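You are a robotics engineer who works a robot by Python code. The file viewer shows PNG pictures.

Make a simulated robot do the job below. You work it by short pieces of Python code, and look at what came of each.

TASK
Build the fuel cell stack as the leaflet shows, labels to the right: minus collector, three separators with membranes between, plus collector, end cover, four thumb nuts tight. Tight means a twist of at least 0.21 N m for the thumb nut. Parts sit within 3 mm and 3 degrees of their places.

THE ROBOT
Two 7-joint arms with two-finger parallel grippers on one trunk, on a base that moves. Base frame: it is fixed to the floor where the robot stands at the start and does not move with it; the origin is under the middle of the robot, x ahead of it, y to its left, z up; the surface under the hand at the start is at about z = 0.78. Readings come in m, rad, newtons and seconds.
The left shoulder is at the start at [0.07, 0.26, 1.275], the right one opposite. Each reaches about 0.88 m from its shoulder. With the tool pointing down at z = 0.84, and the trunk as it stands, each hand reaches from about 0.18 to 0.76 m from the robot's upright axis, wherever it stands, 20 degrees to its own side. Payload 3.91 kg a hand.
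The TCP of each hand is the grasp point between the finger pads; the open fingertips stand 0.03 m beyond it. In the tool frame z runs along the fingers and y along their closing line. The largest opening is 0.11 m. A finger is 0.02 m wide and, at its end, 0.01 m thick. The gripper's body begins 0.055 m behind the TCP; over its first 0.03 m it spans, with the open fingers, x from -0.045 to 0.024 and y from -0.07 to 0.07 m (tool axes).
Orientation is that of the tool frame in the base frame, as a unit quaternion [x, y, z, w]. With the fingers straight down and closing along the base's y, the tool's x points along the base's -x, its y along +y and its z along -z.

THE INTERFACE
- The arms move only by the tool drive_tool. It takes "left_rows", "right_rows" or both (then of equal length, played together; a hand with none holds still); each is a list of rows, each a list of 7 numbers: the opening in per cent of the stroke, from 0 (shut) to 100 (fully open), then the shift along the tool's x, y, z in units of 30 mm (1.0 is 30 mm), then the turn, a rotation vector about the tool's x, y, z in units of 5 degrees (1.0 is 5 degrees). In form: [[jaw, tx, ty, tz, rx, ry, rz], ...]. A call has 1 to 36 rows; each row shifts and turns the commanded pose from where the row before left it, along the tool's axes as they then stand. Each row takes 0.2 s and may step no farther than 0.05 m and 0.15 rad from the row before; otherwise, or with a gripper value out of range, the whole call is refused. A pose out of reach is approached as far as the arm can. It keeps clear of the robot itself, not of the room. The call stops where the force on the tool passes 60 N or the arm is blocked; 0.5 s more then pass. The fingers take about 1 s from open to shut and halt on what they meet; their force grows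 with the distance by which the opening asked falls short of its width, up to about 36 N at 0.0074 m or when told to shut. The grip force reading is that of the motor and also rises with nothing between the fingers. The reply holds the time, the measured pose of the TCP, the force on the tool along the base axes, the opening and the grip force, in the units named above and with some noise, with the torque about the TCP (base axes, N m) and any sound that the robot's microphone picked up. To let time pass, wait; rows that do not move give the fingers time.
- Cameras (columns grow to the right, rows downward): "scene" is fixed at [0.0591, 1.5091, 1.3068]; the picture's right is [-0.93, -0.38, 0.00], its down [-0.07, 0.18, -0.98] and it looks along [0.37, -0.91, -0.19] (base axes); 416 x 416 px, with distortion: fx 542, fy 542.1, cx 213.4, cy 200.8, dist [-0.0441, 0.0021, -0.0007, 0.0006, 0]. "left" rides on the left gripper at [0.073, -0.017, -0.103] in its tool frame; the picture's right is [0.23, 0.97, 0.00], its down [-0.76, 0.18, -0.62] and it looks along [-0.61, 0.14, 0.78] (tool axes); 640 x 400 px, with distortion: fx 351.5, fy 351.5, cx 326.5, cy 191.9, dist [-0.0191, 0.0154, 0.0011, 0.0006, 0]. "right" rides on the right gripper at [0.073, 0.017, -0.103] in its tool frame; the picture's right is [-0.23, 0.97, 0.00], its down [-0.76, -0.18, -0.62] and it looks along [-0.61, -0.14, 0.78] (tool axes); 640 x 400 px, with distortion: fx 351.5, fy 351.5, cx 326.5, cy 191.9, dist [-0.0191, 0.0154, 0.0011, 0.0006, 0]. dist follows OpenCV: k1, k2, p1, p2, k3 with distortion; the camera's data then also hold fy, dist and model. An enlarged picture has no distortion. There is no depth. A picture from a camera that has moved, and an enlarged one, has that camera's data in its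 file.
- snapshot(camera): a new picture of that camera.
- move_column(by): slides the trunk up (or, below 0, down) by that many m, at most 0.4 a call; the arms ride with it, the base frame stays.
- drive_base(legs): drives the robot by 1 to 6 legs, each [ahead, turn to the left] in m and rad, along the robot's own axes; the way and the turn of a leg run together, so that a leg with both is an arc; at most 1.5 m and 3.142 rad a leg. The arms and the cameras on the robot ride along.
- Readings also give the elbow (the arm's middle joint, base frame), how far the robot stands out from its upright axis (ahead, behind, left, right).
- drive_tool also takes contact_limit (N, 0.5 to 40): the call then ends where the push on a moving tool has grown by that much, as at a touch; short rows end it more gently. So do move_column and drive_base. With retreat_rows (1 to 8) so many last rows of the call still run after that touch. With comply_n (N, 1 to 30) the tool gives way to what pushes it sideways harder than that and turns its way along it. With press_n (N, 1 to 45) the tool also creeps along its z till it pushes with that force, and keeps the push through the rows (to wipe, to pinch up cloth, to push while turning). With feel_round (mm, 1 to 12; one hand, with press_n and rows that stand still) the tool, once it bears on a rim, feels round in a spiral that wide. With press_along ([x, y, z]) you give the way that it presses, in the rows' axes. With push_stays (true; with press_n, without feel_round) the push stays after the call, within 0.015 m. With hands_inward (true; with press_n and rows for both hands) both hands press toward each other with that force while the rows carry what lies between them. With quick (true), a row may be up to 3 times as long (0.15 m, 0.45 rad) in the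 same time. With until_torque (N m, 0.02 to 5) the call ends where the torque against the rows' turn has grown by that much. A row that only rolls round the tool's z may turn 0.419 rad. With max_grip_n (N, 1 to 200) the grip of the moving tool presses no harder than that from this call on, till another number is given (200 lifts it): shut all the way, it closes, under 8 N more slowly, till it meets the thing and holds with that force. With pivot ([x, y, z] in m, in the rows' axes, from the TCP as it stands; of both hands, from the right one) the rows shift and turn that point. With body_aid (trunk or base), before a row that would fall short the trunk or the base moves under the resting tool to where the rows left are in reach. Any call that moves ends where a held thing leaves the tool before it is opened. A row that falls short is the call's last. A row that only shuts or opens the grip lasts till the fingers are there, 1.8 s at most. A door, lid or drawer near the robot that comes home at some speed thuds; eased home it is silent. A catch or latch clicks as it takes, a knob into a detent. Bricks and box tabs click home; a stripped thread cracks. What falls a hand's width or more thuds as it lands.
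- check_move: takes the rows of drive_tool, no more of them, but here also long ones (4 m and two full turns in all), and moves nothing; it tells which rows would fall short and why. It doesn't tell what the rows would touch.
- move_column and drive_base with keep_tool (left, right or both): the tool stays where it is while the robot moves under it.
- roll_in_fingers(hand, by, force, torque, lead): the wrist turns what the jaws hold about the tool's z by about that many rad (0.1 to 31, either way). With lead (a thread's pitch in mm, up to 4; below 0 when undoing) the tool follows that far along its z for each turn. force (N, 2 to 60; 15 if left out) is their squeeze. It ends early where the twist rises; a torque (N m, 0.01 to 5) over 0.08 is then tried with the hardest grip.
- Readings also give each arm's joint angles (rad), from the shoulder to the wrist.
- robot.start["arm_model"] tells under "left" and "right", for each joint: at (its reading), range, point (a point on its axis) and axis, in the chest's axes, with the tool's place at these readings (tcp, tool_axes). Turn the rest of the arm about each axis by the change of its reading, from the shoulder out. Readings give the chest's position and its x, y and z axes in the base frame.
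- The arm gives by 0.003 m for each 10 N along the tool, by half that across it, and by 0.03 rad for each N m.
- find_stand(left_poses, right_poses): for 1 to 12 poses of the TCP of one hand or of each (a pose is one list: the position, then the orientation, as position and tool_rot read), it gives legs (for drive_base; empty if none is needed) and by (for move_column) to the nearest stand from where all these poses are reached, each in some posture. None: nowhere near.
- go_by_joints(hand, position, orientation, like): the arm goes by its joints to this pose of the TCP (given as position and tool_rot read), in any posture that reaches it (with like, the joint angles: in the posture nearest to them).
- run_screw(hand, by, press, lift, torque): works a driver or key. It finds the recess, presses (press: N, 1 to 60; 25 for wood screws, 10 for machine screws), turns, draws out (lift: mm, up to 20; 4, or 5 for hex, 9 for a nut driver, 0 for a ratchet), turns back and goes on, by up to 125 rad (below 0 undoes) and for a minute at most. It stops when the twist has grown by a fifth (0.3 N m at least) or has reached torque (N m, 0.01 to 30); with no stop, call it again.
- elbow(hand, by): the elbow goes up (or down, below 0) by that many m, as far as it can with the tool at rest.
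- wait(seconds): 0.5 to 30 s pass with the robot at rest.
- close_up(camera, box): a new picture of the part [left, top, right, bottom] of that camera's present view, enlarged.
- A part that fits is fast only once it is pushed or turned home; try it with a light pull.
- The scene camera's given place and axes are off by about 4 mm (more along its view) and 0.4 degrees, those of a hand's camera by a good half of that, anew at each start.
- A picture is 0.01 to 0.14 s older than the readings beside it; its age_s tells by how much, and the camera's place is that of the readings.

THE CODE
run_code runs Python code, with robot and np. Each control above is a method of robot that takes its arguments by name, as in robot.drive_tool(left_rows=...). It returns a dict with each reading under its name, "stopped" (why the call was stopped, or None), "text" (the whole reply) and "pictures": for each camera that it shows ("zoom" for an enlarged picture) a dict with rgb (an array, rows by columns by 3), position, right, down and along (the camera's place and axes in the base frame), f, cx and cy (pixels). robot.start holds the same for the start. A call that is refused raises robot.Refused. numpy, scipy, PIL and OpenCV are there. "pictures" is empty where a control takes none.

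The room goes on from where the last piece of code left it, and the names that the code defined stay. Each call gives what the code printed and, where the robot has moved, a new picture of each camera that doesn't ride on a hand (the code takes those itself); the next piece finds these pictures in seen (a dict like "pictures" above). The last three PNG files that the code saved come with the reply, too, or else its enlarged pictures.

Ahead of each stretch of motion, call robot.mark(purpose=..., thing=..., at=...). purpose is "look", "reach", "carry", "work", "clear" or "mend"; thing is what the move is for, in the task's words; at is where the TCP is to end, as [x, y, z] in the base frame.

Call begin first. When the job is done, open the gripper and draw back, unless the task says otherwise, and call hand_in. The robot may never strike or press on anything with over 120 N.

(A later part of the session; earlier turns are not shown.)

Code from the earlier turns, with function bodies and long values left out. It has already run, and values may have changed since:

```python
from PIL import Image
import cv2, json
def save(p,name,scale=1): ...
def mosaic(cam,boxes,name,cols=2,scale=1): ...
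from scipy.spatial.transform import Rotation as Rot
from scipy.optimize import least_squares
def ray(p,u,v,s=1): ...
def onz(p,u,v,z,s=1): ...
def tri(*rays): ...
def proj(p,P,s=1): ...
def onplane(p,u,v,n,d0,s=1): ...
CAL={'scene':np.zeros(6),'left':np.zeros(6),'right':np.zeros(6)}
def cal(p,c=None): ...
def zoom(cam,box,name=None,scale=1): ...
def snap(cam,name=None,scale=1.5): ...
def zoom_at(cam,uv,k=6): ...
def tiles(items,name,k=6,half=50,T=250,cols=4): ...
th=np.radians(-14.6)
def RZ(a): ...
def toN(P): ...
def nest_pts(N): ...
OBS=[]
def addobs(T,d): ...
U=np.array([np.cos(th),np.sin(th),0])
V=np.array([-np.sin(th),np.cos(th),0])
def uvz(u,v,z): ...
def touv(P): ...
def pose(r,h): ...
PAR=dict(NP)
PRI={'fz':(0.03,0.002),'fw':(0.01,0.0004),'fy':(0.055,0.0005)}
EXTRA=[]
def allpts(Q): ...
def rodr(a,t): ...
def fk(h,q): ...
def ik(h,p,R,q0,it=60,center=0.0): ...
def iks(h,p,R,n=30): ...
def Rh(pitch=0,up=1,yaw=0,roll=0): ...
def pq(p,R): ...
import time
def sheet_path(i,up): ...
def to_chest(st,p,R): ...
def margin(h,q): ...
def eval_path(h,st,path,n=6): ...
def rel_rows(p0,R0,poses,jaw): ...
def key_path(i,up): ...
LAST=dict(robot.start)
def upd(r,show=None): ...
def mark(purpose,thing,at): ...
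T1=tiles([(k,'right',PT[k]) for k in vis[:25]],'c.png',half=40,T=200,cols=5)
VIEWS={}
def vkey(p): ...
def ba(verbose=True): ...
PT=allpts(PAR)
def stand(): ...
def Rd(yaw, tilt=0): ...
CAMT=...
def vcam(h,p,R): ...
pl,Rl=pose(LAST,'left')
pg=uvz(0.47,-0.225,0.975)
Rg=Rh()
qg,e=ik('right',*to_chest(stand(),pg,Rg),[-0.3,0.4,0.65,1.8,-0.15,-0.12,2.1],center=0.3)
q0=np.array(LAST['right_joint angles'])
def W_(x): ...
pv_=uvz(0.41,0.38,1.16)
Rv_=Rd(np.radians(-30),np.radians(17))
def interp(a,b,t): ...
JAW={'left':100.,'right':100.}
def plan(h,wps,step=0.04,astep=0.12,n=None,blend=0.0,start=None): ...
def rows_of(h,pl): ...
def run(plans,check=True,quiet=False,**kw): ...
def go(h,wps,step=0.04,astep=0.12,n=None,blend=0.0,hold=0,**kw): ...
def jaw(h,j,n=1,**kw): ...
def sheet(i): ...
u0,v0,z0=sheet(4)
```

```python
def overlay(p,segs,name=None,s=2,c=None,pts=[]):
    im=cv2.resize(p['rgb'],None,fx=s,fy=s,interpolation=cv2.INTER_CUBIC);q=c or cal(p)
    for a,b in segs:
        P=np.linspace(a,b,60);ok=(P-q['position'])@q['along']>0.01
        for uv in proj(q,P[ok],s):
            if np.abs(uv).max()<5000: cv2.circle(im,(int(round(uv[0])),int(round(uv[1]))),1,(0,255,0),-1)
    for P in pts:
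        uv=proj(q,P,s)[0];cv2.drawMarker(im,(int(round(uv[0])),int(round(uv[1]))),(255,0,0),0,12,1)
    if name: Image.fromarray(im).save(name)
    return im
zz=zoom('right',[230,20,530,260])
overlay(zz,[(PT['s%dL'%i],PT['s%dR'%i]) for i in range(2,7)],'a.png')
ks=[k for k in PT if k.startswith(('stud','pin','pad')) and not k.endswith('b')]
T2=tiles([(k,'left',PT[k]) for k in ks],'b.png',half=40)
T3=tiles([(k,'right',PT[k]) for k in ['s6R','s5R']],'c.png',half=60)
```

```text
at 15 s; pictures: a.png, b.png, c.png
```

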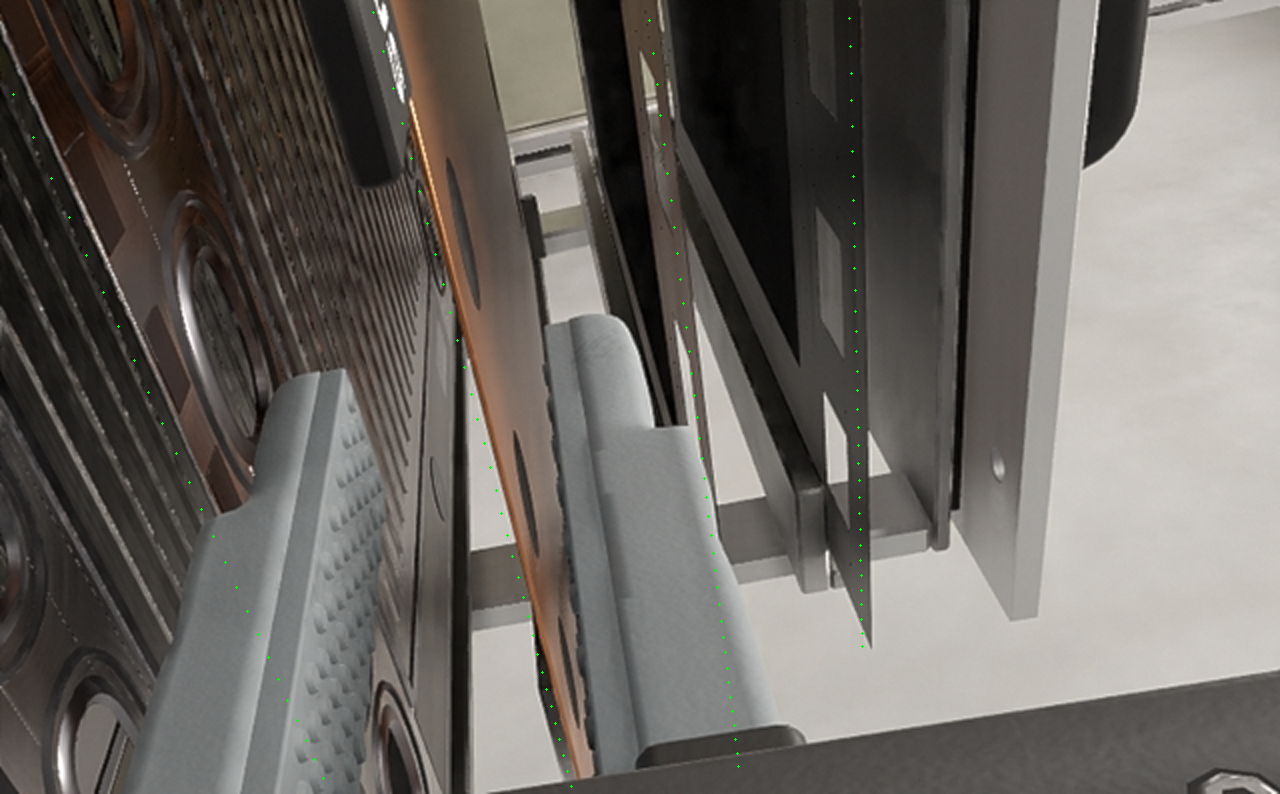

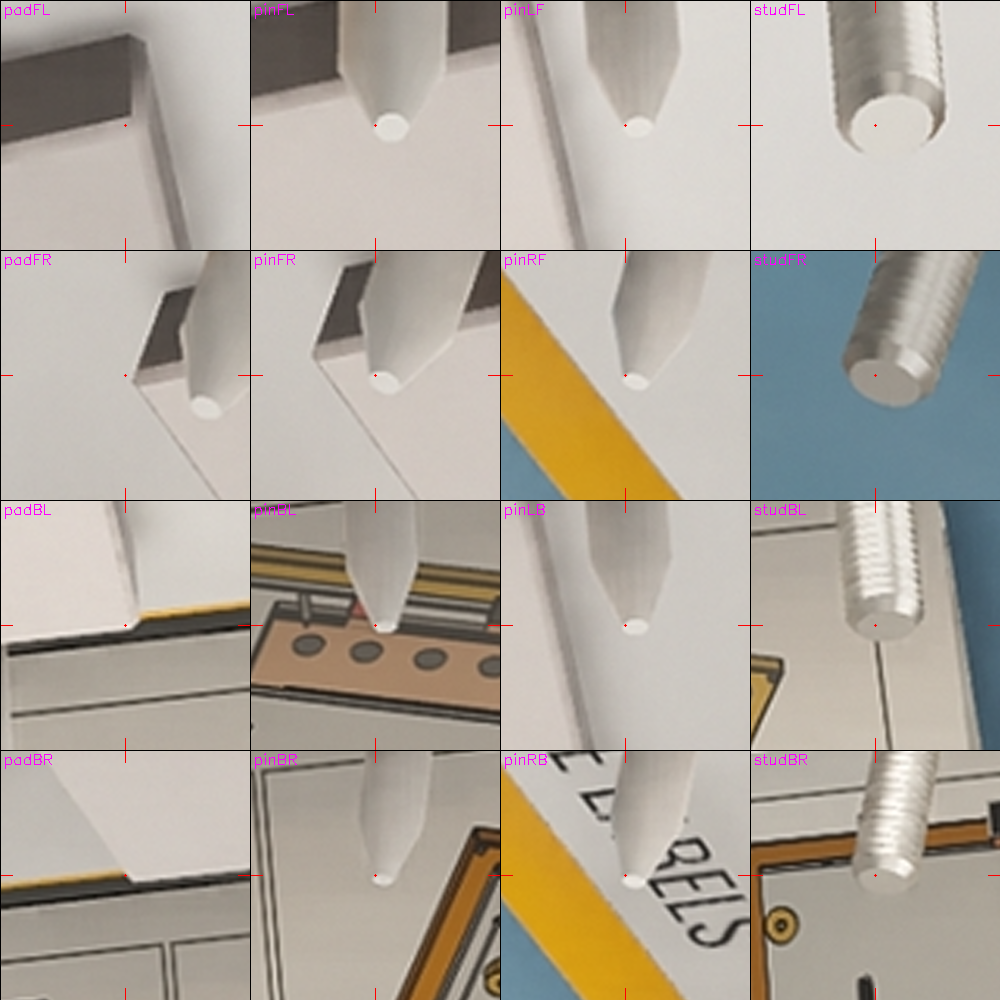

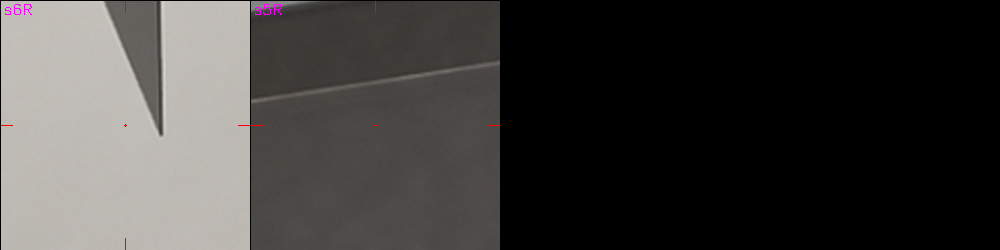

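```python
addobs(T2,dict(pinFL=(392,127),pinLF=(638,127),studFL=(892,127),pinFR=(385,382),pinRF=(635,381),studFR=(887,382),pinBL=(386,626),pinLB=(635,626),studBL=(884,626),pinBR=(383,880),pinRB=(633,881),studBR=(884,880)))
addobs(T3,dict(s6R=(161,135)))
LP={}
def addline(i,p,uv):
    k='L%d'%len(LP);LP[k]=i
    P=onplane(cal(p),*uv,U,PAR['u%d'%i],2);PAR['_t'+k]=float((P@V-PAR['v%d'%i])/0.27+0.5)
    OBS.append((k,p,((uv[0]+0.5)/2-0.5,(uv[1]+0.5)/2-0.5)))
def linepts(Q):
    d={}
    for k,i in LP.items(): d[k]=uvz(Q['u%d'%i],Q['v%d'%i],Q['z4']+(i-4)*Q['dz'])+RZ(Q['a%d'%i])@V*Q['W']*(Q['_t'+k]-0.5)
    return d
EXTRA.append(linepts)
addline(4,zz,(421,130));addline(4,zz,(574,770));addline(3,zz,(14,60));addline(3,zz,(210,500));addline(6,zz,(862,100))
t=time.time();ba();PT=allpts(PAR);print(np.degrees(PAR['th']),touv([PAR['x'],PAR['y'],0]),time.time()-t)
overlay(zz,[(PT['s%dL'%i],PT['s%dR'%i]) for i in range(2,7)],'a.png');
```

```text
padBR scene [0.6125 0.294 ]
pinBL scene [-0.5022 -0.0848]
s0R scene [-0.1084 -0.5986]
s3L scene [-0.1707  0.6624]
s6L scene [ 0.0405 -0.6295]
flpm scene [ 0.6503 -0.7598]
flmm scene [ 0.533  -0.7505]
frpp scene [-0.4559  0.83  ]
frpm scene [-0.5356  0.2707]
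frmm scene [-0.4334  0.278 ]
x 0.8089±0.0005; y 0.0322±0.0005; th -0.2587±0.0009; zp 0.8186±0.0006; a 0.1642±0.0002; b 0.1294±0.0002; pu 0.1749±0.0002; pv 0.1100±0.0001; su 0.0500±0.0001; sv 0.1401±0.0001; tu 0.1298±0.0002; tv 0.1560±0.0002; hp 0.0205±0.0002; hs 0.0454±0.0002; hb 0.0116±0.0003; fz 0.0282±0.0006; fw 0.0098±0.0001; fy 0.0557±0.0002; W 0.2697±0.0004; z4 0.9587±0.0005; dz 0.0358±0.0001; u0 0.5524±0.0004; v0 -0.2218±0.0005; a0 -0.0035±0.0014; u1 0.5809±0.0004; v1 -0.2243±0.0005; a1 -0.0036±0.0014; u2 0.6087±0.0004; v2 -0.2264±0.0005; a2 -0.0052±0.0012; u3 0.6369±0.0004; v3 -0.2225±0.0005; a3 -0.0057±0.0013; u4 0.6649±0.0005; v4 -0.2246±0.0005; a4 -0.0067±0.0017; u5 0.6925±0.0005; v5 -0.2266±0.0005; a5 -0.0051±0.0017; u6 0.7208±0.0004; v6 -0.2230±0.0004; a6 -0.0058±0.0015; scene0 0.0038±0.0014; scene1 -0.0037±0.0009; scene2 0.0027±0.0017; scene3 -0.0037±0.0004; scene4 -0.0030±0.0008; scene5 0.0001±0.0005; left0 0.0009±0.0002; left1 -0.0005±0.0004; left2 0.0008±0.0006; left3 0.0013±0.0011; left4 0.0048±0.0012; left5 0.0038±0.0010; right0 0.0005±0.0002; right1 -0.0024±0.0004; right2 -0.0032±0.0006; right3 0.0007±0.0013; right4 0.0056±0.0012; right5 -0.0006±0.0010
-14.820151537428238 [0.7747 0.235  0.    ] 2.915905714035034
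at 15 s; pictures: a.png
```

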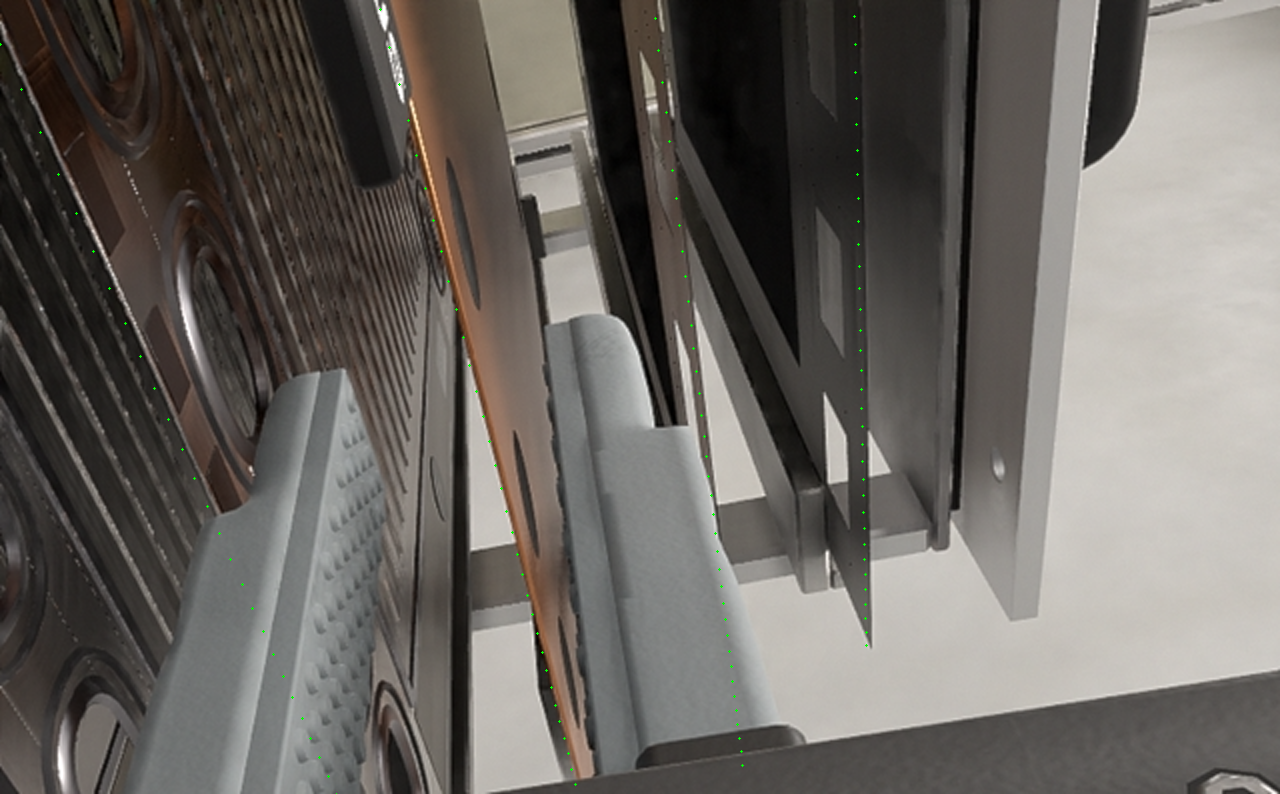

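```python
u0,v0,z0=sheet(4);z0+=0.0008
YR=-0.0045
mark('reach','minus collector',uvz(u0+0.002,v0,z0))
go('right',[(uvz(u0+0.002,v0,z0),Rh(yaw=YR),18)],step=0.02)
jaw('right',0)
GR=pose(LAST,'right')
mark('carry','minus collector',uvz(0.607,0.235,0.86))
go('right',[(uvz(u0-0.015,v0,z0+0.007),Rh(yaw=YR),0)],n=3,hold=2)
zoom('right',[230,20,530,260],'a.png',2);zoom('scene',[165,140,305,240],'b.png',2.4);
```

```text
right joints allow a turn about the tool's z of : [3.491, -6.283]
right t 16.7 uvz [ 0.6676 -0.2243  0.9584] zax [ 1.    -0.003  0.003] yax [-0.003  0.001  1.   ] F [-0.1  0.3 -0.1] M [-0.01  0.04  0.02] w 0.0206 g 0.1 q [ 0.22  0.61  0.32  1.14 -0.07  0.03  2.06]
   left_mean force : [-0.2, 0.11, -0.21]
   right_mean force : [-0.21, 0.68, -0.21]
   right joints allow a turn about the tool's z of : [3.491, -6.283]
right t 18.0 uvz [ 0.6678 -0.2244  0.9583] zax [ 1.    -0.007  0.001] yax [-0.001 -0.001  1.   ] F [ 0.8  0.6 -0.5] M [ 0.04 -0.08  0.12] w 0.0009 g 36.4 q [ 0.22  0.61  0.32  1.14 -0.07  0.02  2.05]
   left_mean force : [0.53, 0.34, -0.13]
   right_mean force : [0.12, -0.32, -6.02]
   right joints allow a turn about the tool's z of : [3.316, -6.109]
right t 19.1 uvz [ 0.65   -0.2253  0.9664] zax [ 1.    -0.008 -0.02 ] yax [ 0.02  -0.002  1.   ] F [ 0.2 -1.  -6.1] M [ 0.05  0.59 -0.03] w 0.0009 g 36.1 q [ 0.14  0.62  0.33  1.27 -0.06 -0.06  2.1 ]
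at 19 s; pictures: scene, a.png, b.png
```

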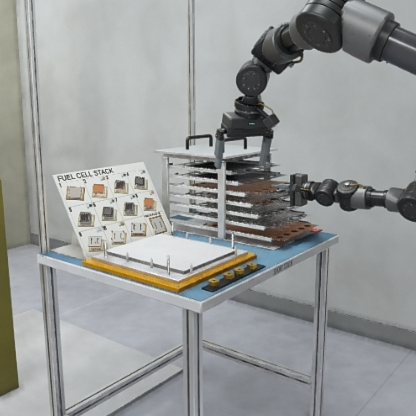

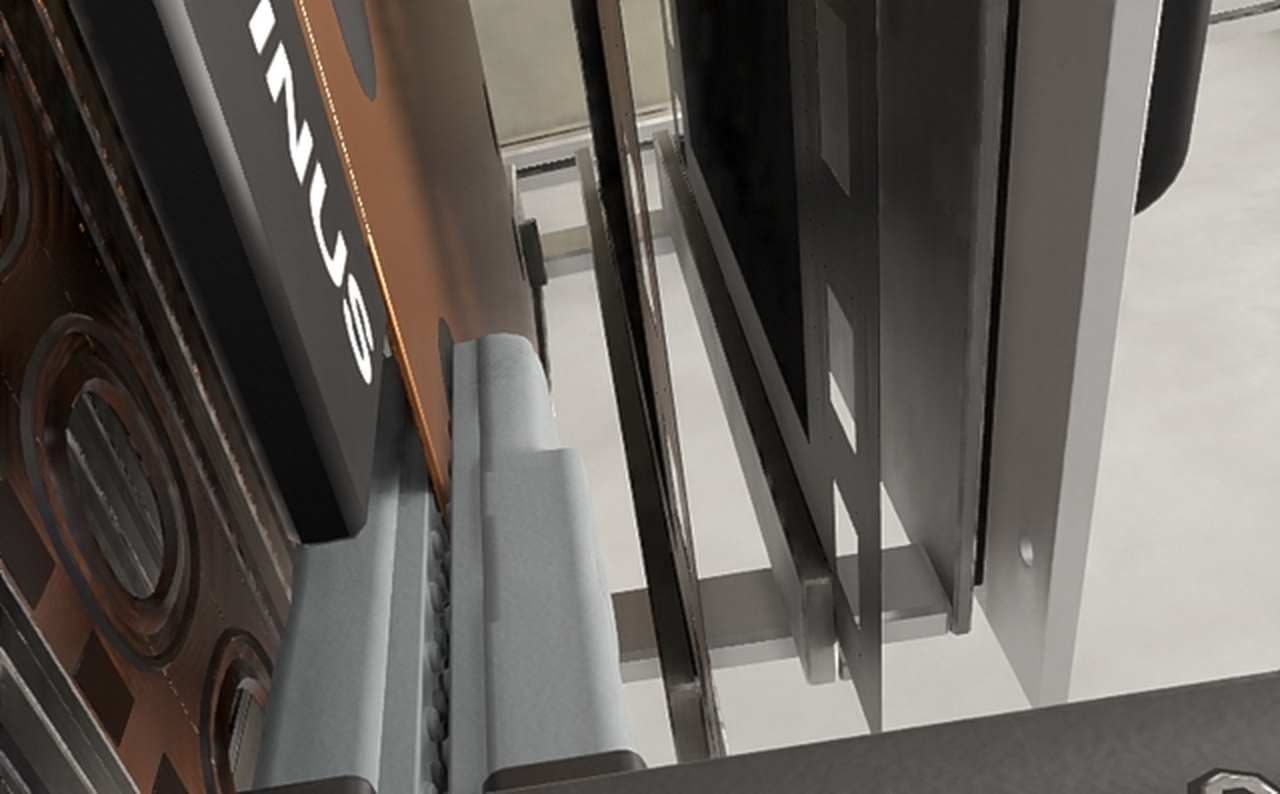

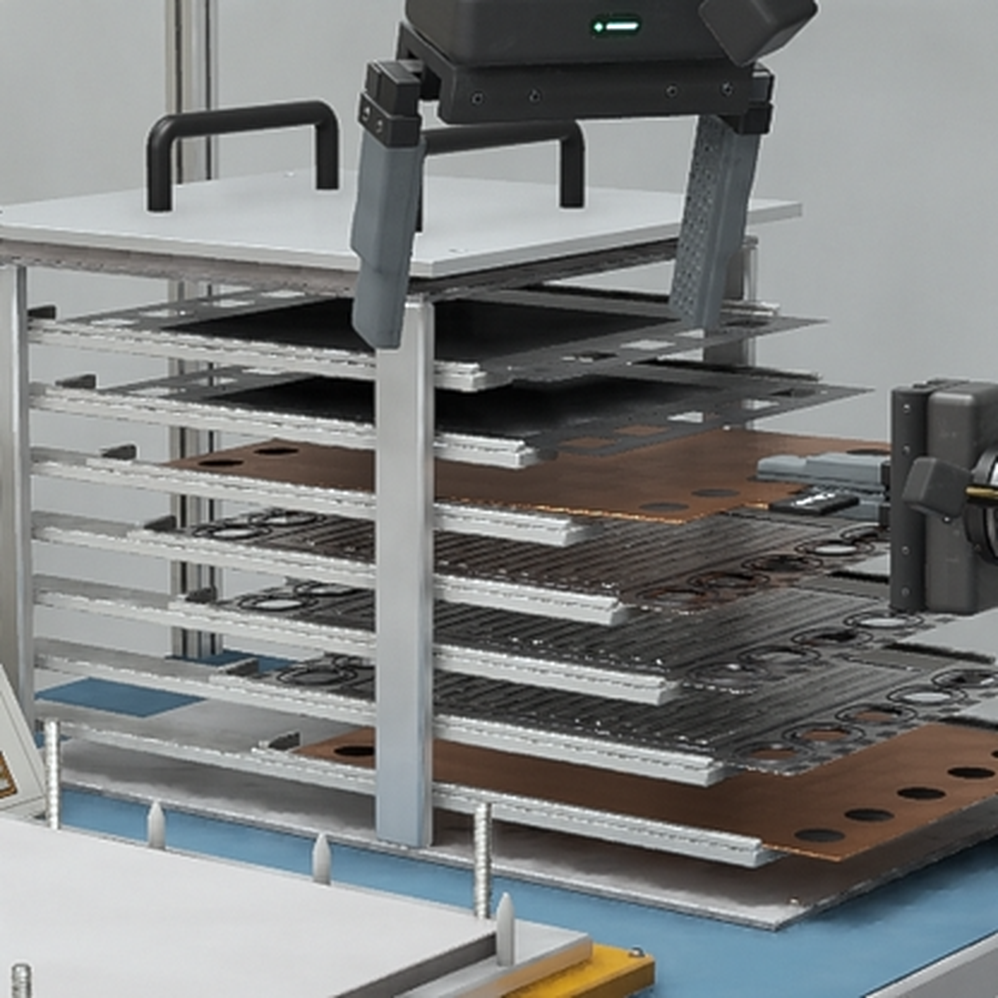

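```python
go('right',[(uvz(u0-0.03,v0,z0+0.008),Rh(-0.015,yaw=YR),0)],n=4,hold=3)
zoom('right',[230,20,530,260],'a.png',2);zoom('scene',[165,140,305,240],'b.png',2.4);
```

```text
left_mean force : [-0.11, 0.11, 0.07]
   right_mean force : [-0.11, 0.21, -8.24]
   right joints allow a turn about the tool's z of : [2.967, -6.109]
right t 21.6 uvz [ 0.6337 -0.2243  0.9688] zax [ 1.    -0.005  0.026] yax [-0.026  0.006  1.   ] F [-0.5  0.6 -8.2] M [0.   1.29 0.02] w 0.0016 g 36.1 q [ 0.09  0.6   0.35  1.32 -0.04 -0.02  2.09]
at 22 s; pictures: scene, a.png, b.png
```

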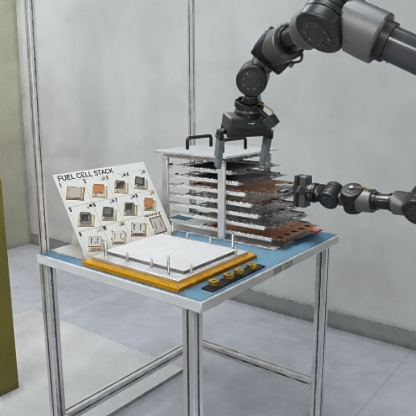

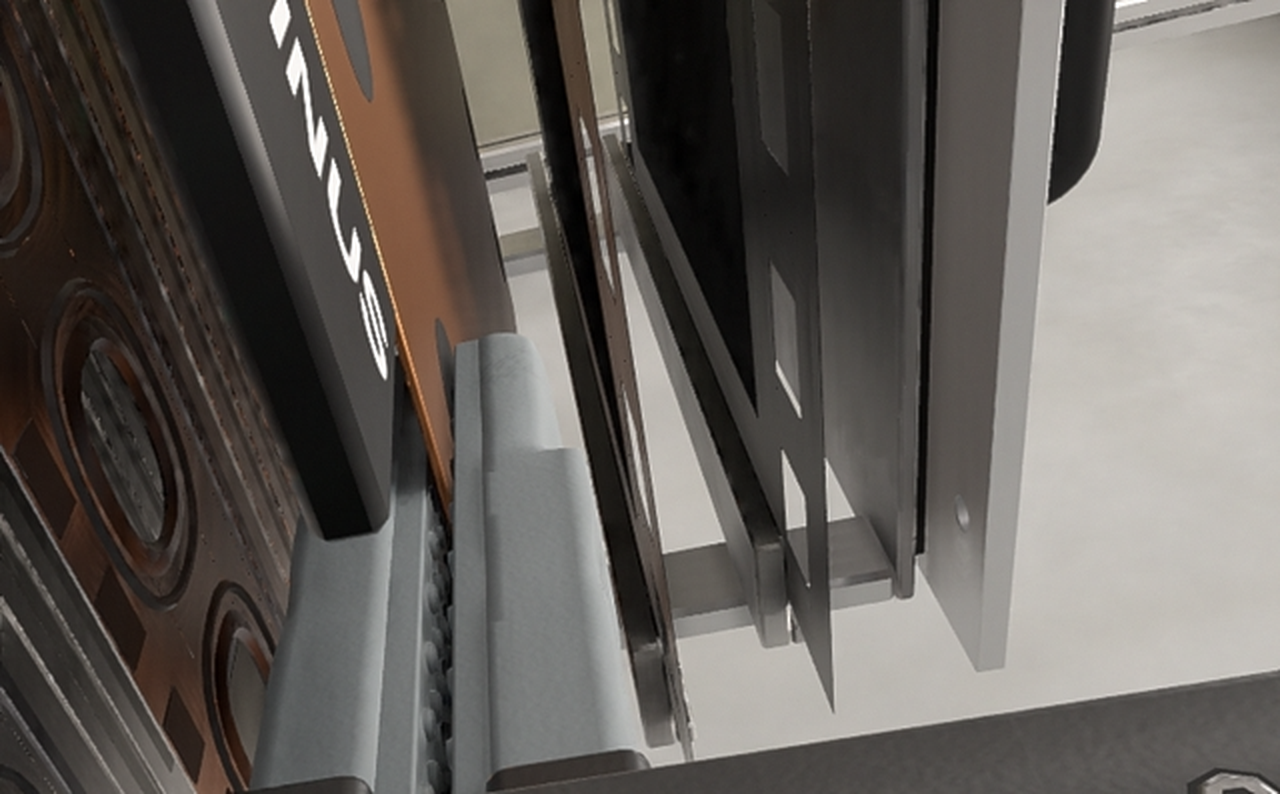

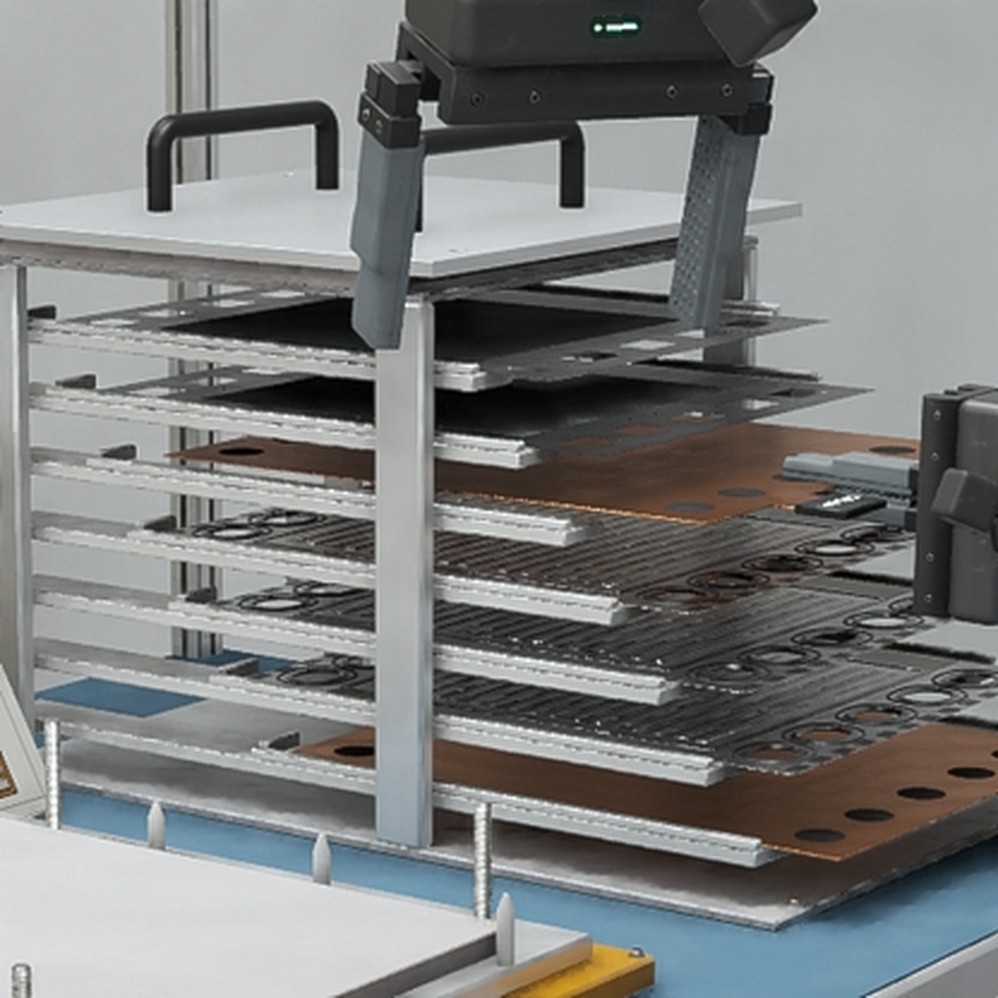

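```python
za=zoom('scene',[175,165,245,235],'a.png',2)
upd(robot.wait(seconds=1.5),['right'])
zb=zoom('scene',[175,165,245,235],'b.png',2)
```

```text
left_mean force : [-0.27, 0.12, 0.32]
   right_mean force : [0.01, -0.1, -8.56]
right t 23.1 uvz [ 0.6348 -0.224   0.9676] zax [ 1.    -0.006  0.029] yax [-0.029  0.004  1.   ] F [ 0.8  0.6 -8.3] M [-0.03  1.27  0.01] w 0.0016 g 36.2 q [ 0.09  0.6   0.35  1.31 -0.03 -0.02  2.09]
at 23 s; pictures: scene, a.png, b.png
```

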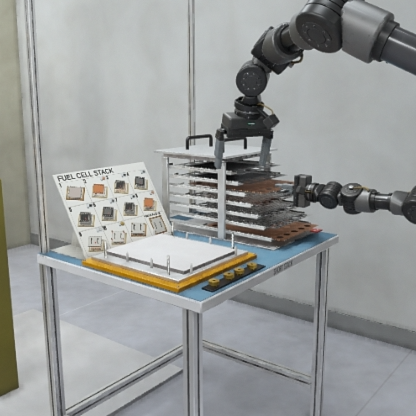

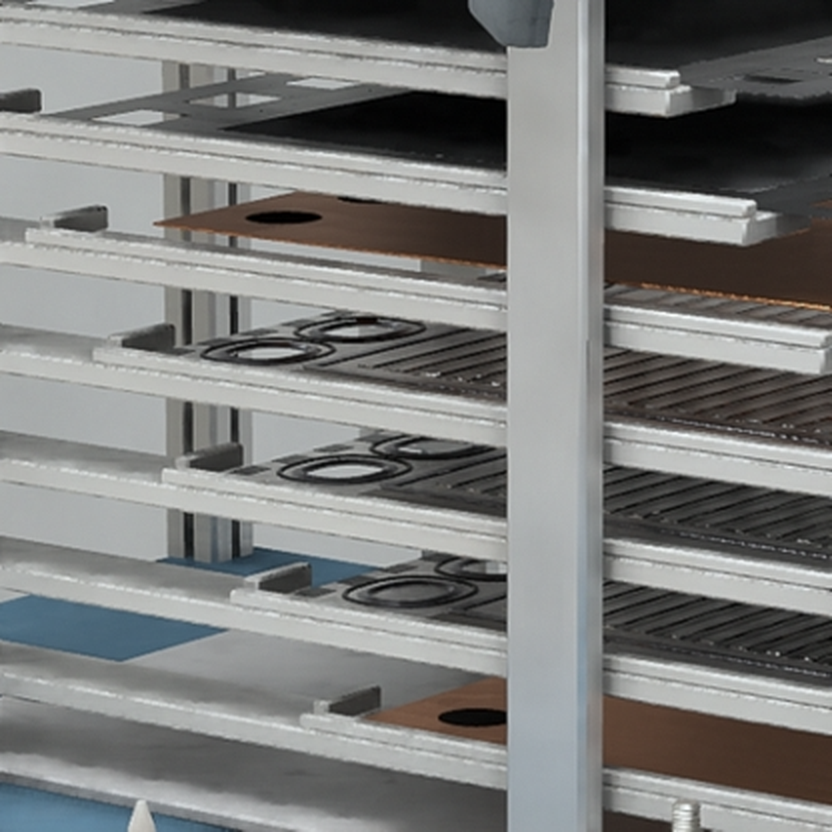

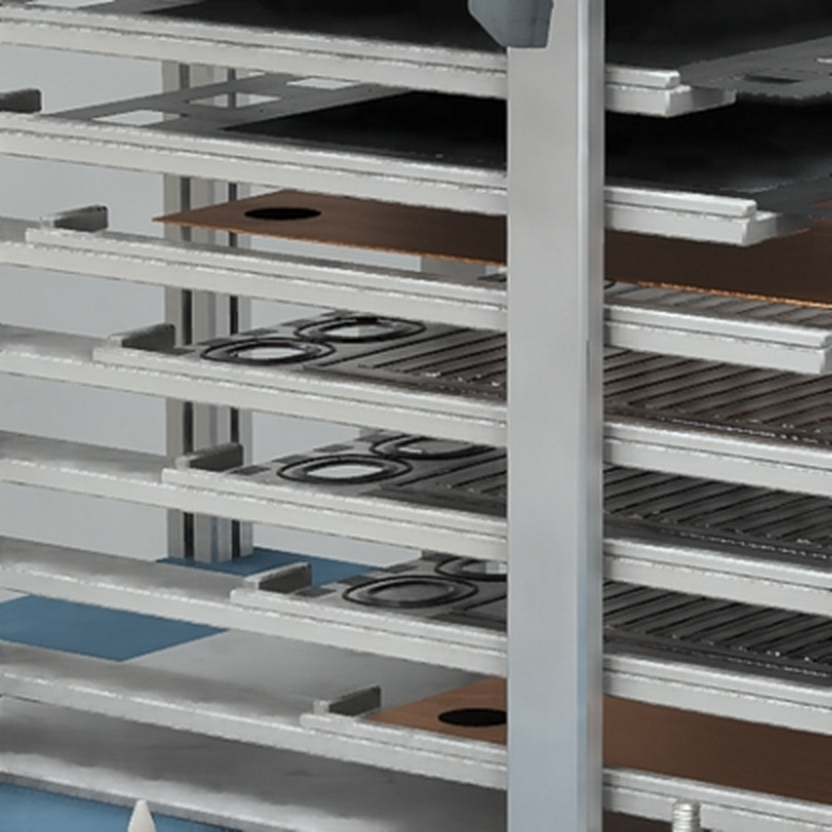

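```python
NU,NV=touv([PAR['x'],PAR['y'],0])[:2];ZP=PAR['zp'];YN=PAR['th']-th
print(NU,NV,ZP,YN)
sag=-0.028
pl_=plan('right',[(uvz(0.33,v0,0.969),Rh(sag,yaw=YR)),(uvz(0.345,0.09,0.96),Rh(sag,yaw=YR)),(uvz(0.52,NV,0.925),Rh(sag+0.02,yaw=YN)),(uvz(NU-0.168,NV,0.895),Rh(sag+0.09,yaw=YN))],step=0.028,blend=0.06)
print(len(pl_))
for p,R,j in pl_[8:]:
    Rs=R@Rot.from_euler('x',-sag).as_matrix();print(touv(p).round(3),touv(p+Rs@[-0.135,0,0.338]).round(3))
```

```text
0.7746856605564778 0.23503259370081317 0.8185962178985994 -0.003842369181450256
34
[ 0.405 -0.224  0.969] [ 0.743 -0.361  0.969]
[ 0.377 -0.223  0.969] [ 0.715 -0.36   0.969]
[ 0.352 -0.214  0.969] [ 0.689 -0.351  0.969]
[ 0.336 -0.192  0.968] [ 0.674 -0.328  0.968]
[ 0.333 -0.164  0.967] [ 0.67  -0.301  0.967]
[ 0.334 -0.136  0.966] [ 0.672 -0.273  0.966]
[ 0.336 -0.108  0.966] [ 0.673 -0.245  0.966]
[ 0.337 -0.08   0.965] [ 0.674 -0.217  0.965]
[ 0.338 -0.052  0.964] [ 0.676 -0.189  0.964]
[ 0.34  -0.024  0.963] [ 0.677 -0.161  0.963]
[0.341 0.004 0.962] [ 0.678 -0.133  0.962]
[0.342 0.031 0.962] [ 0.68  -0.105  0.962]
[0.347 0.059 0.96 ] [ 0.684 -0.078  0.96 ]
[0.356 0.085 0.958] [ 0.693 -0.051  0.958]
[0.371 0.108 0.955] [ 0.709 -0.028  0.954]
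[0.391 0.128 0.951] [ 0.728 -0.008  0.949]
[0.412 0.146 0.947] [0.75  0.009 0.944]
[0.433 0.163 0.942] [0.771 0.027 0.939]
[0.455 0.181 0.938] [0.792 0.045 0.934]
[0.476 0.198 0.934] [0.813 0.062 0.929]
[0.498 0.214 0.929] [0.836 0.078 0.922]
[0.523 0.227 0.923] [0.86  0.09  0.913]
[0.549 0.234 0.915] [0.886 0.098 0.9  ]
[0.575 0.235 0.906] [0.912 0.099 0.884]
[0.596 0.235 0.899] [0.932 0.099 0.871]
[0.607 0.235 0.895] [0.943 0.099 0.865]
at 23 s; pictures: none, as the robot has not moved
```

```python
run({'right':pl_})
l3=zoom('left',[170,30,440,240],'a.png',2);s3=zoom('scene',[85,190,285,330],'b.png',2.4)
```

```text
right joints allow a turn about the tool's z of : [0.349, -6.283]
right t 31.1 uvz [0.6057 0.2347 0.897 ] zax [ 0.998 -0.003 -0.057] yax [0.057 0.004 0.998] F [ 0.8 -0.3 -8.8] M [-0.02  1.26  0.05] w 0.0017 g 36.3 q [ 0.44 -0.14 -0.12  1.08  0.58  0.01  1.52]
at 31 s; pictures: scene, a.png, b.png
```

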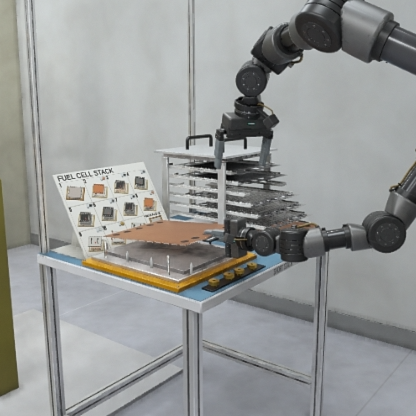

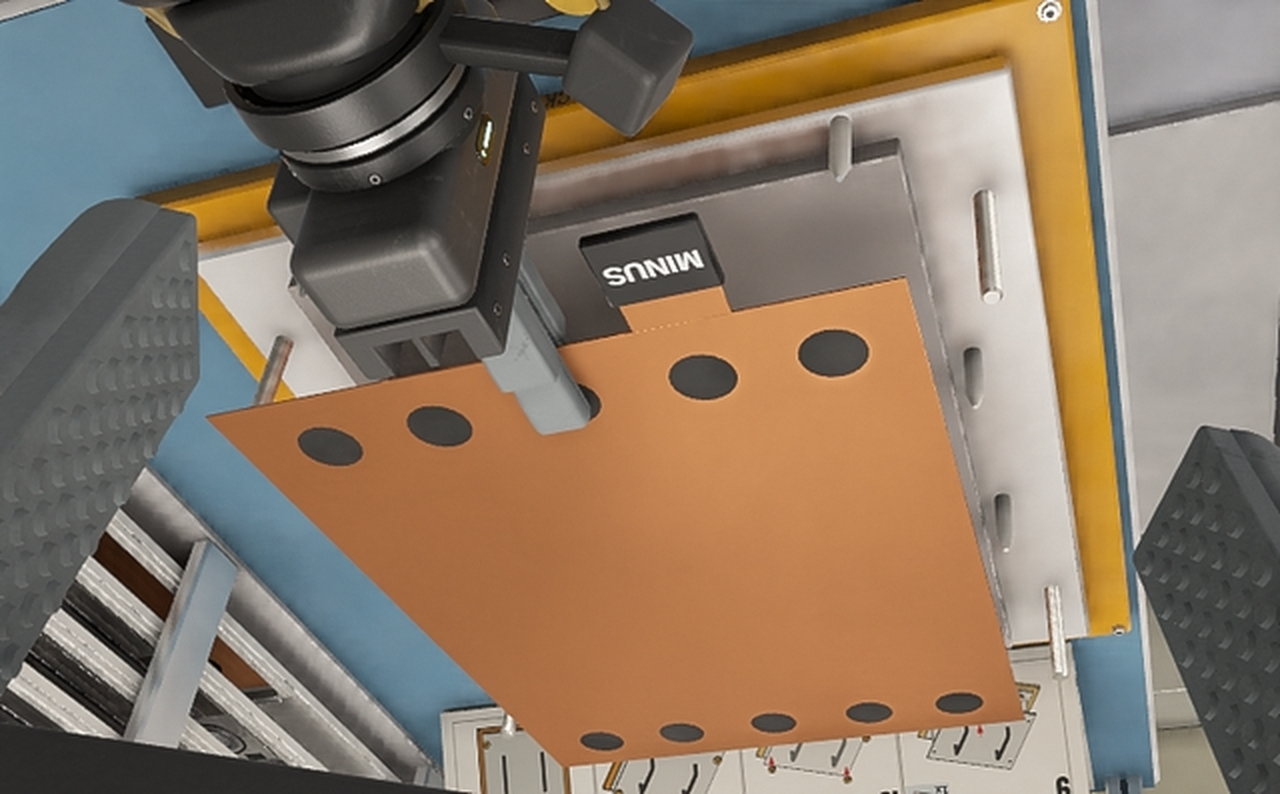

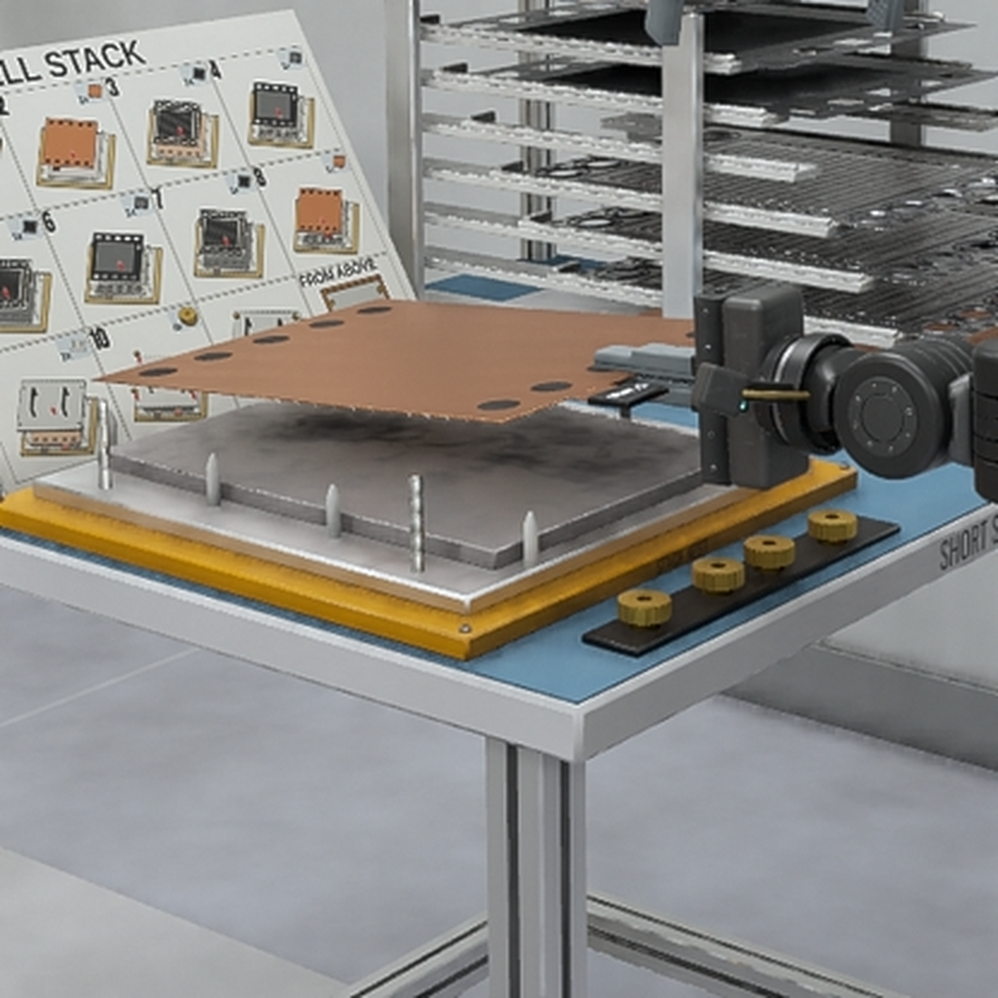

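```python
RN=RZ(PAR['th']);ON=np.array([PAR['x'],PAR['y'],PAR['zp']])
def toN(P): return RN.T@(np.array(P)-ON)
def frN(*a): return RN@np.array(a,float)+ON
COR={'FL':np.array([-0.17,0.135,0]),'FR':np.array([-0.17,-0.135,0]),'BL':np.array([0.17,0.135,0]),'BR':np.array([0.17,-0.135,0])}
T2S=np.array([[0,1,0],[0,0,1],[1,0,0.]])  # columns: sheet axes in the tool frame
def sheet_guess(depth=0.002,droop=0.0):
    p,R=pose(LAST,'right');Rs=R@Rot.from_euler('x',droop).as_matrix()@T2S
    return p+Rs@[0.17-depth,0,0],Rs
REFS=['pinFL','studFL','pinLB','studBL']
def sheet_tiles(g,name='a.png',half=50):
    c,Rs=g
    it=[(k+':l','left',c+Rs@COR[k]) for k in COR]+[(k+':l','left',PT[k]) for k in REFS]+[(k+':s','scene',c+Rs@COR[k]) for k in COR]
    return tiles(it,name,half=half)
def fit_body(T,picks,g,model=COR,prior=(0.02,0.05)):
    c0,R0=g
    def res(x,show=False):
        c=c0+x[:3];R=Rot.from_rotvec(x[3:6]).as_matrix()@R0;r=[]
        for k,uv in picks.items():
            p=T[k];n=k.split(':')[0];P=c+R@model[n] if n in model else PT[n]
            q=cal(p,CAL[p['cam']]+{'left':x[6:12],'right':x[12:18],'scene':0}[p['cam']])
            e=(proj(q,P)[0]-uv)/p['f']*((P-q['position'])@q['along']);r+=list(e/0.00025)
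            if show and np.linalg.norm(e)>0.0005: print('res',k,e*1000)
        return np.r_[r,x[:3]/prior[0],x[3:6]/prior[1],x[6:9]/0.0007,x[9:12]/0.002,x[12:15]/0.0007,x[15:18]/0.002]
    x=least_squares(res,np.zeros(18),x_scale=0.001,loss='soft_l1',f_scale=2).x;res(x,True)
    c=c0+x[:3];R=Rot.from_rotvec(x[3:6]).as_matrix()@R0
    print('centre mm',(toN(c)*1000).round(1),'roll,pitch,yaw',Rot.from_matrix(RN.T@R).as_euler('xyz').round(4))
    print({k:(toN(c+R@model[k])*1000).round(1).tolist() for k in model})
    return c,R
g=sheet_guess(0.002,0.028);T=sheet_tiles(g)
```

```text
at 31 s; pictures: a.png
```

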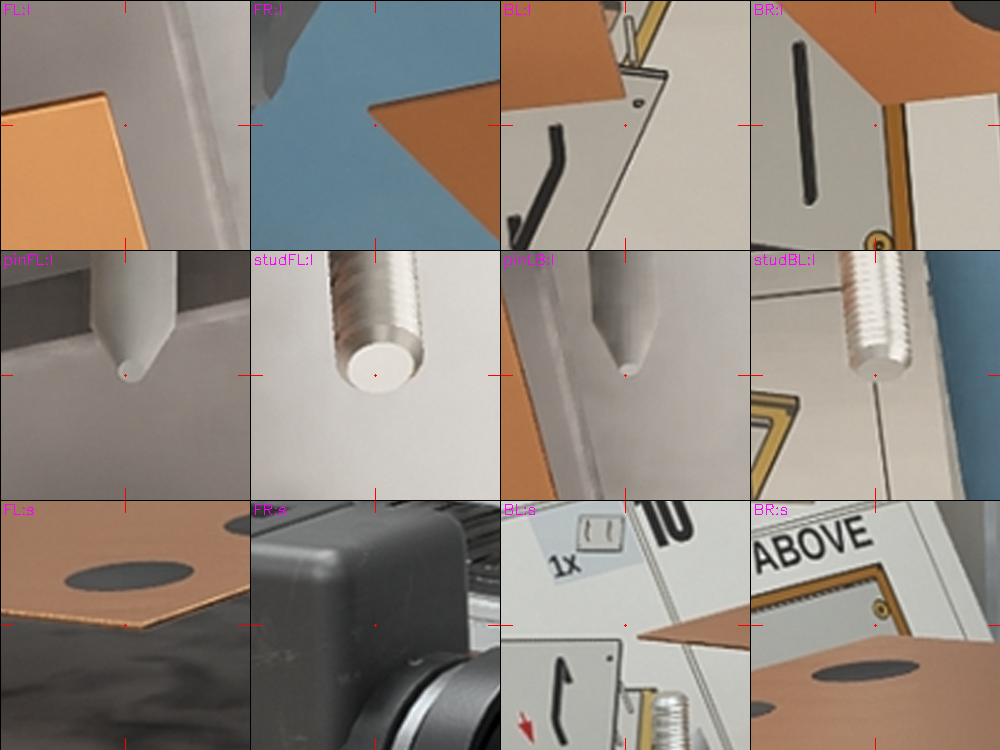

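```python
c,Rs=fit_body(T,{'FL:l':(107,95),'FR:l':(368,109),'BL:l':(626,98),'BR:l':(881,105),'pinFL:l':(130,371),'studFL:l':(380,367),'pinLB:l':(628,370),'studBL:l':(879,370),'FL:s':(142,626),'BL:s':(635,636),'BR:s':(883,635)},g)
p,R=pose(LAST,'right');print('front mid in tool',R.T@(c+Rs@[-0.17,0,0]-p)*1000,Rot.from_matrix(R.T@Rs@T2S.T).as_rotvec())
```

```text
centre mm [-4.  -1.6 63.1] roll,pitch,yaw [-0.0033  0.0899  0.0044]
{'FL': [-174.0, 132.7, 77.9], 'FR': [-172.7, -137.3, 78.8], 'BL': [164.7, 134.2, 47.3], 'BR': [165.9, -135.8, 48.2]}
front mid in tool [-1.3144 -0.3399 -4.342 ] [0.033  0.0038 0.0007]
at 31 s; pictures: none, as the robot has not moved
```

```python
def sheet_target(hf,hb,du=0.0):
    ph=np.arcsin((hf-hb)/0.34);Rt=RN@Rot.from_euler('y',ph).as_matrix()
    return frN(-0.17+du,0,hf)+Rt@[0.17,0,0],Rt
def tool_for(cur,tgt,h='right'):
    p,R=pose(LAST,h);D=tgt[1]@cur[1].T
    return tgt[0]+D@(p-cur[0]),D@R
go('right',[tool_for((c,Rs),sheet_target(0.065,0.028)),tool_for((c,Rs),sheet_target(0.042,0.001))],step=0.009,astep=0.02,blend=0.005)
g=sheet_target(0.042,0.001);T=sheet_tiles(g);s3=zoom('scene',[165,215,265,305],'b.png',2.4)
```

```text
right joints allow a turn about the tool's z of : [0.524, -6.283]
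right t 32.8 uvz [0.6095 0.2363 0.8589] zax [ 0.996 -0.002 -0.087] yax [ 0.087 -0.001  0.996] F [-1.   0.3 -8.5] M [0.01 1.26 0.03] w 0.0015 g 35.7 q [ 0.49 -0.15 -0.08  0.91  0.56  0.11  1.58]
at 33 s; pictures: scene, a.png, b.png
```

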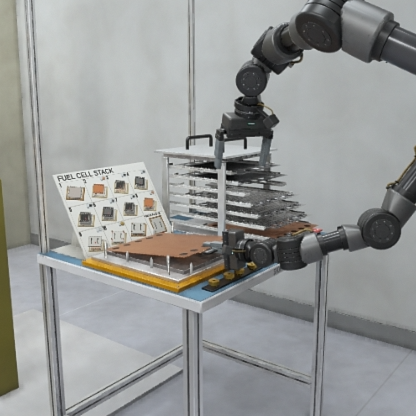

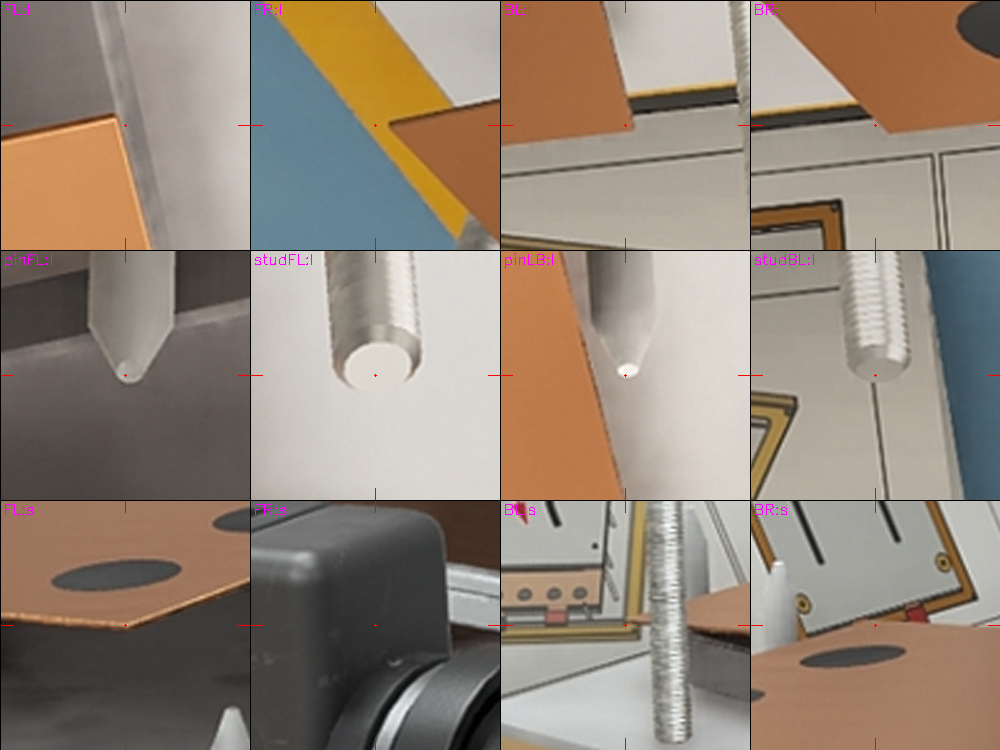

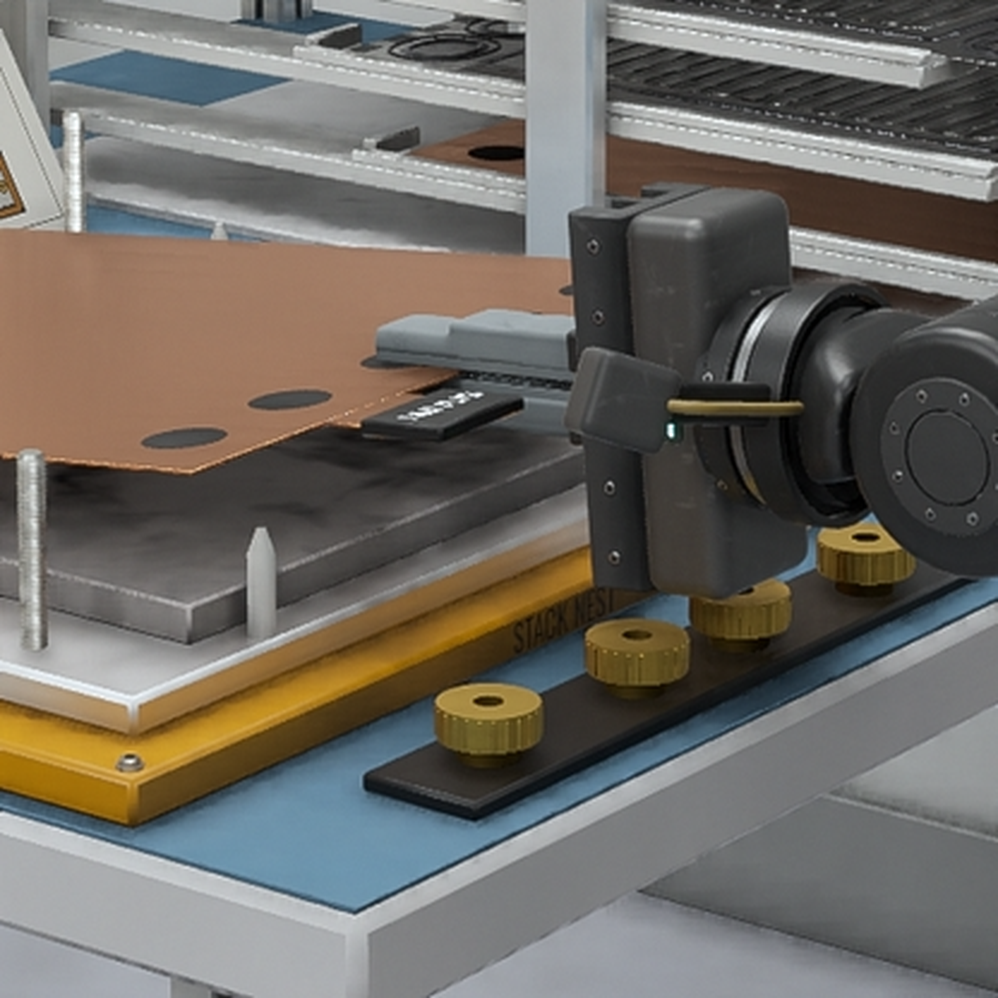

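```python
c,Rs=fit_body(T,{'FL:l':(117,116),'FR:l':(387,124),'BL:l':(635,128),'BR:l':(890,133),'pinFL:l':(129,372),'studFL:l':(376,368),'pinLB:l':(627,371),'studBL:l':(878,370),'FL:s':(128,626),'BL:s':(622,619),'BR:s':(870,619)},g)
```

```text
centre mm [-0.9  0.1 22. ] roll,pitch,yaw [0.0006 0.1149 0.0044]
{'FL': [-170.3, 134.4, 41.6], 'FR': [-169.2, -135.6, 41.4], 'BL': [167.4, 135.9, 2.6], 'BR': [168.6, -134.1, 2.4]}
at 33 s; pictures: none, as the robot has not moved
```

```python
p,R=pose(LAST,'right')
go('right',[(p+U*0.0027+V*0.0004,R,50)],n=7,hold=2)
s3=zoom('scene',[165,215,265,305],'b.png',2.4);l3=zoom('left',[170,30,440,240],'a.png',2)
```

```text
left_mean force : [0.02, -0.1, 0.6]
   right_mean force : [-1.04, 0.66, -4.5]
   right joints allow a turn about the tool's z of : [0.524, -6.283]
right t 35.6 uvz [0.61   0.2377 0.8609] zax [ 0.996 -0.005 -0.086] yax [ 0.086 -0.004  0.996] F [-1.3  0.4 -5. ] M [-0.03  0.01 -0.01] w 0.0558 g 2.4 q [ 0.49 -0.15 -0.07  0.9   0.56  0.11  1.58]
at 36 s; pictures: scene, b.png, a.png
```

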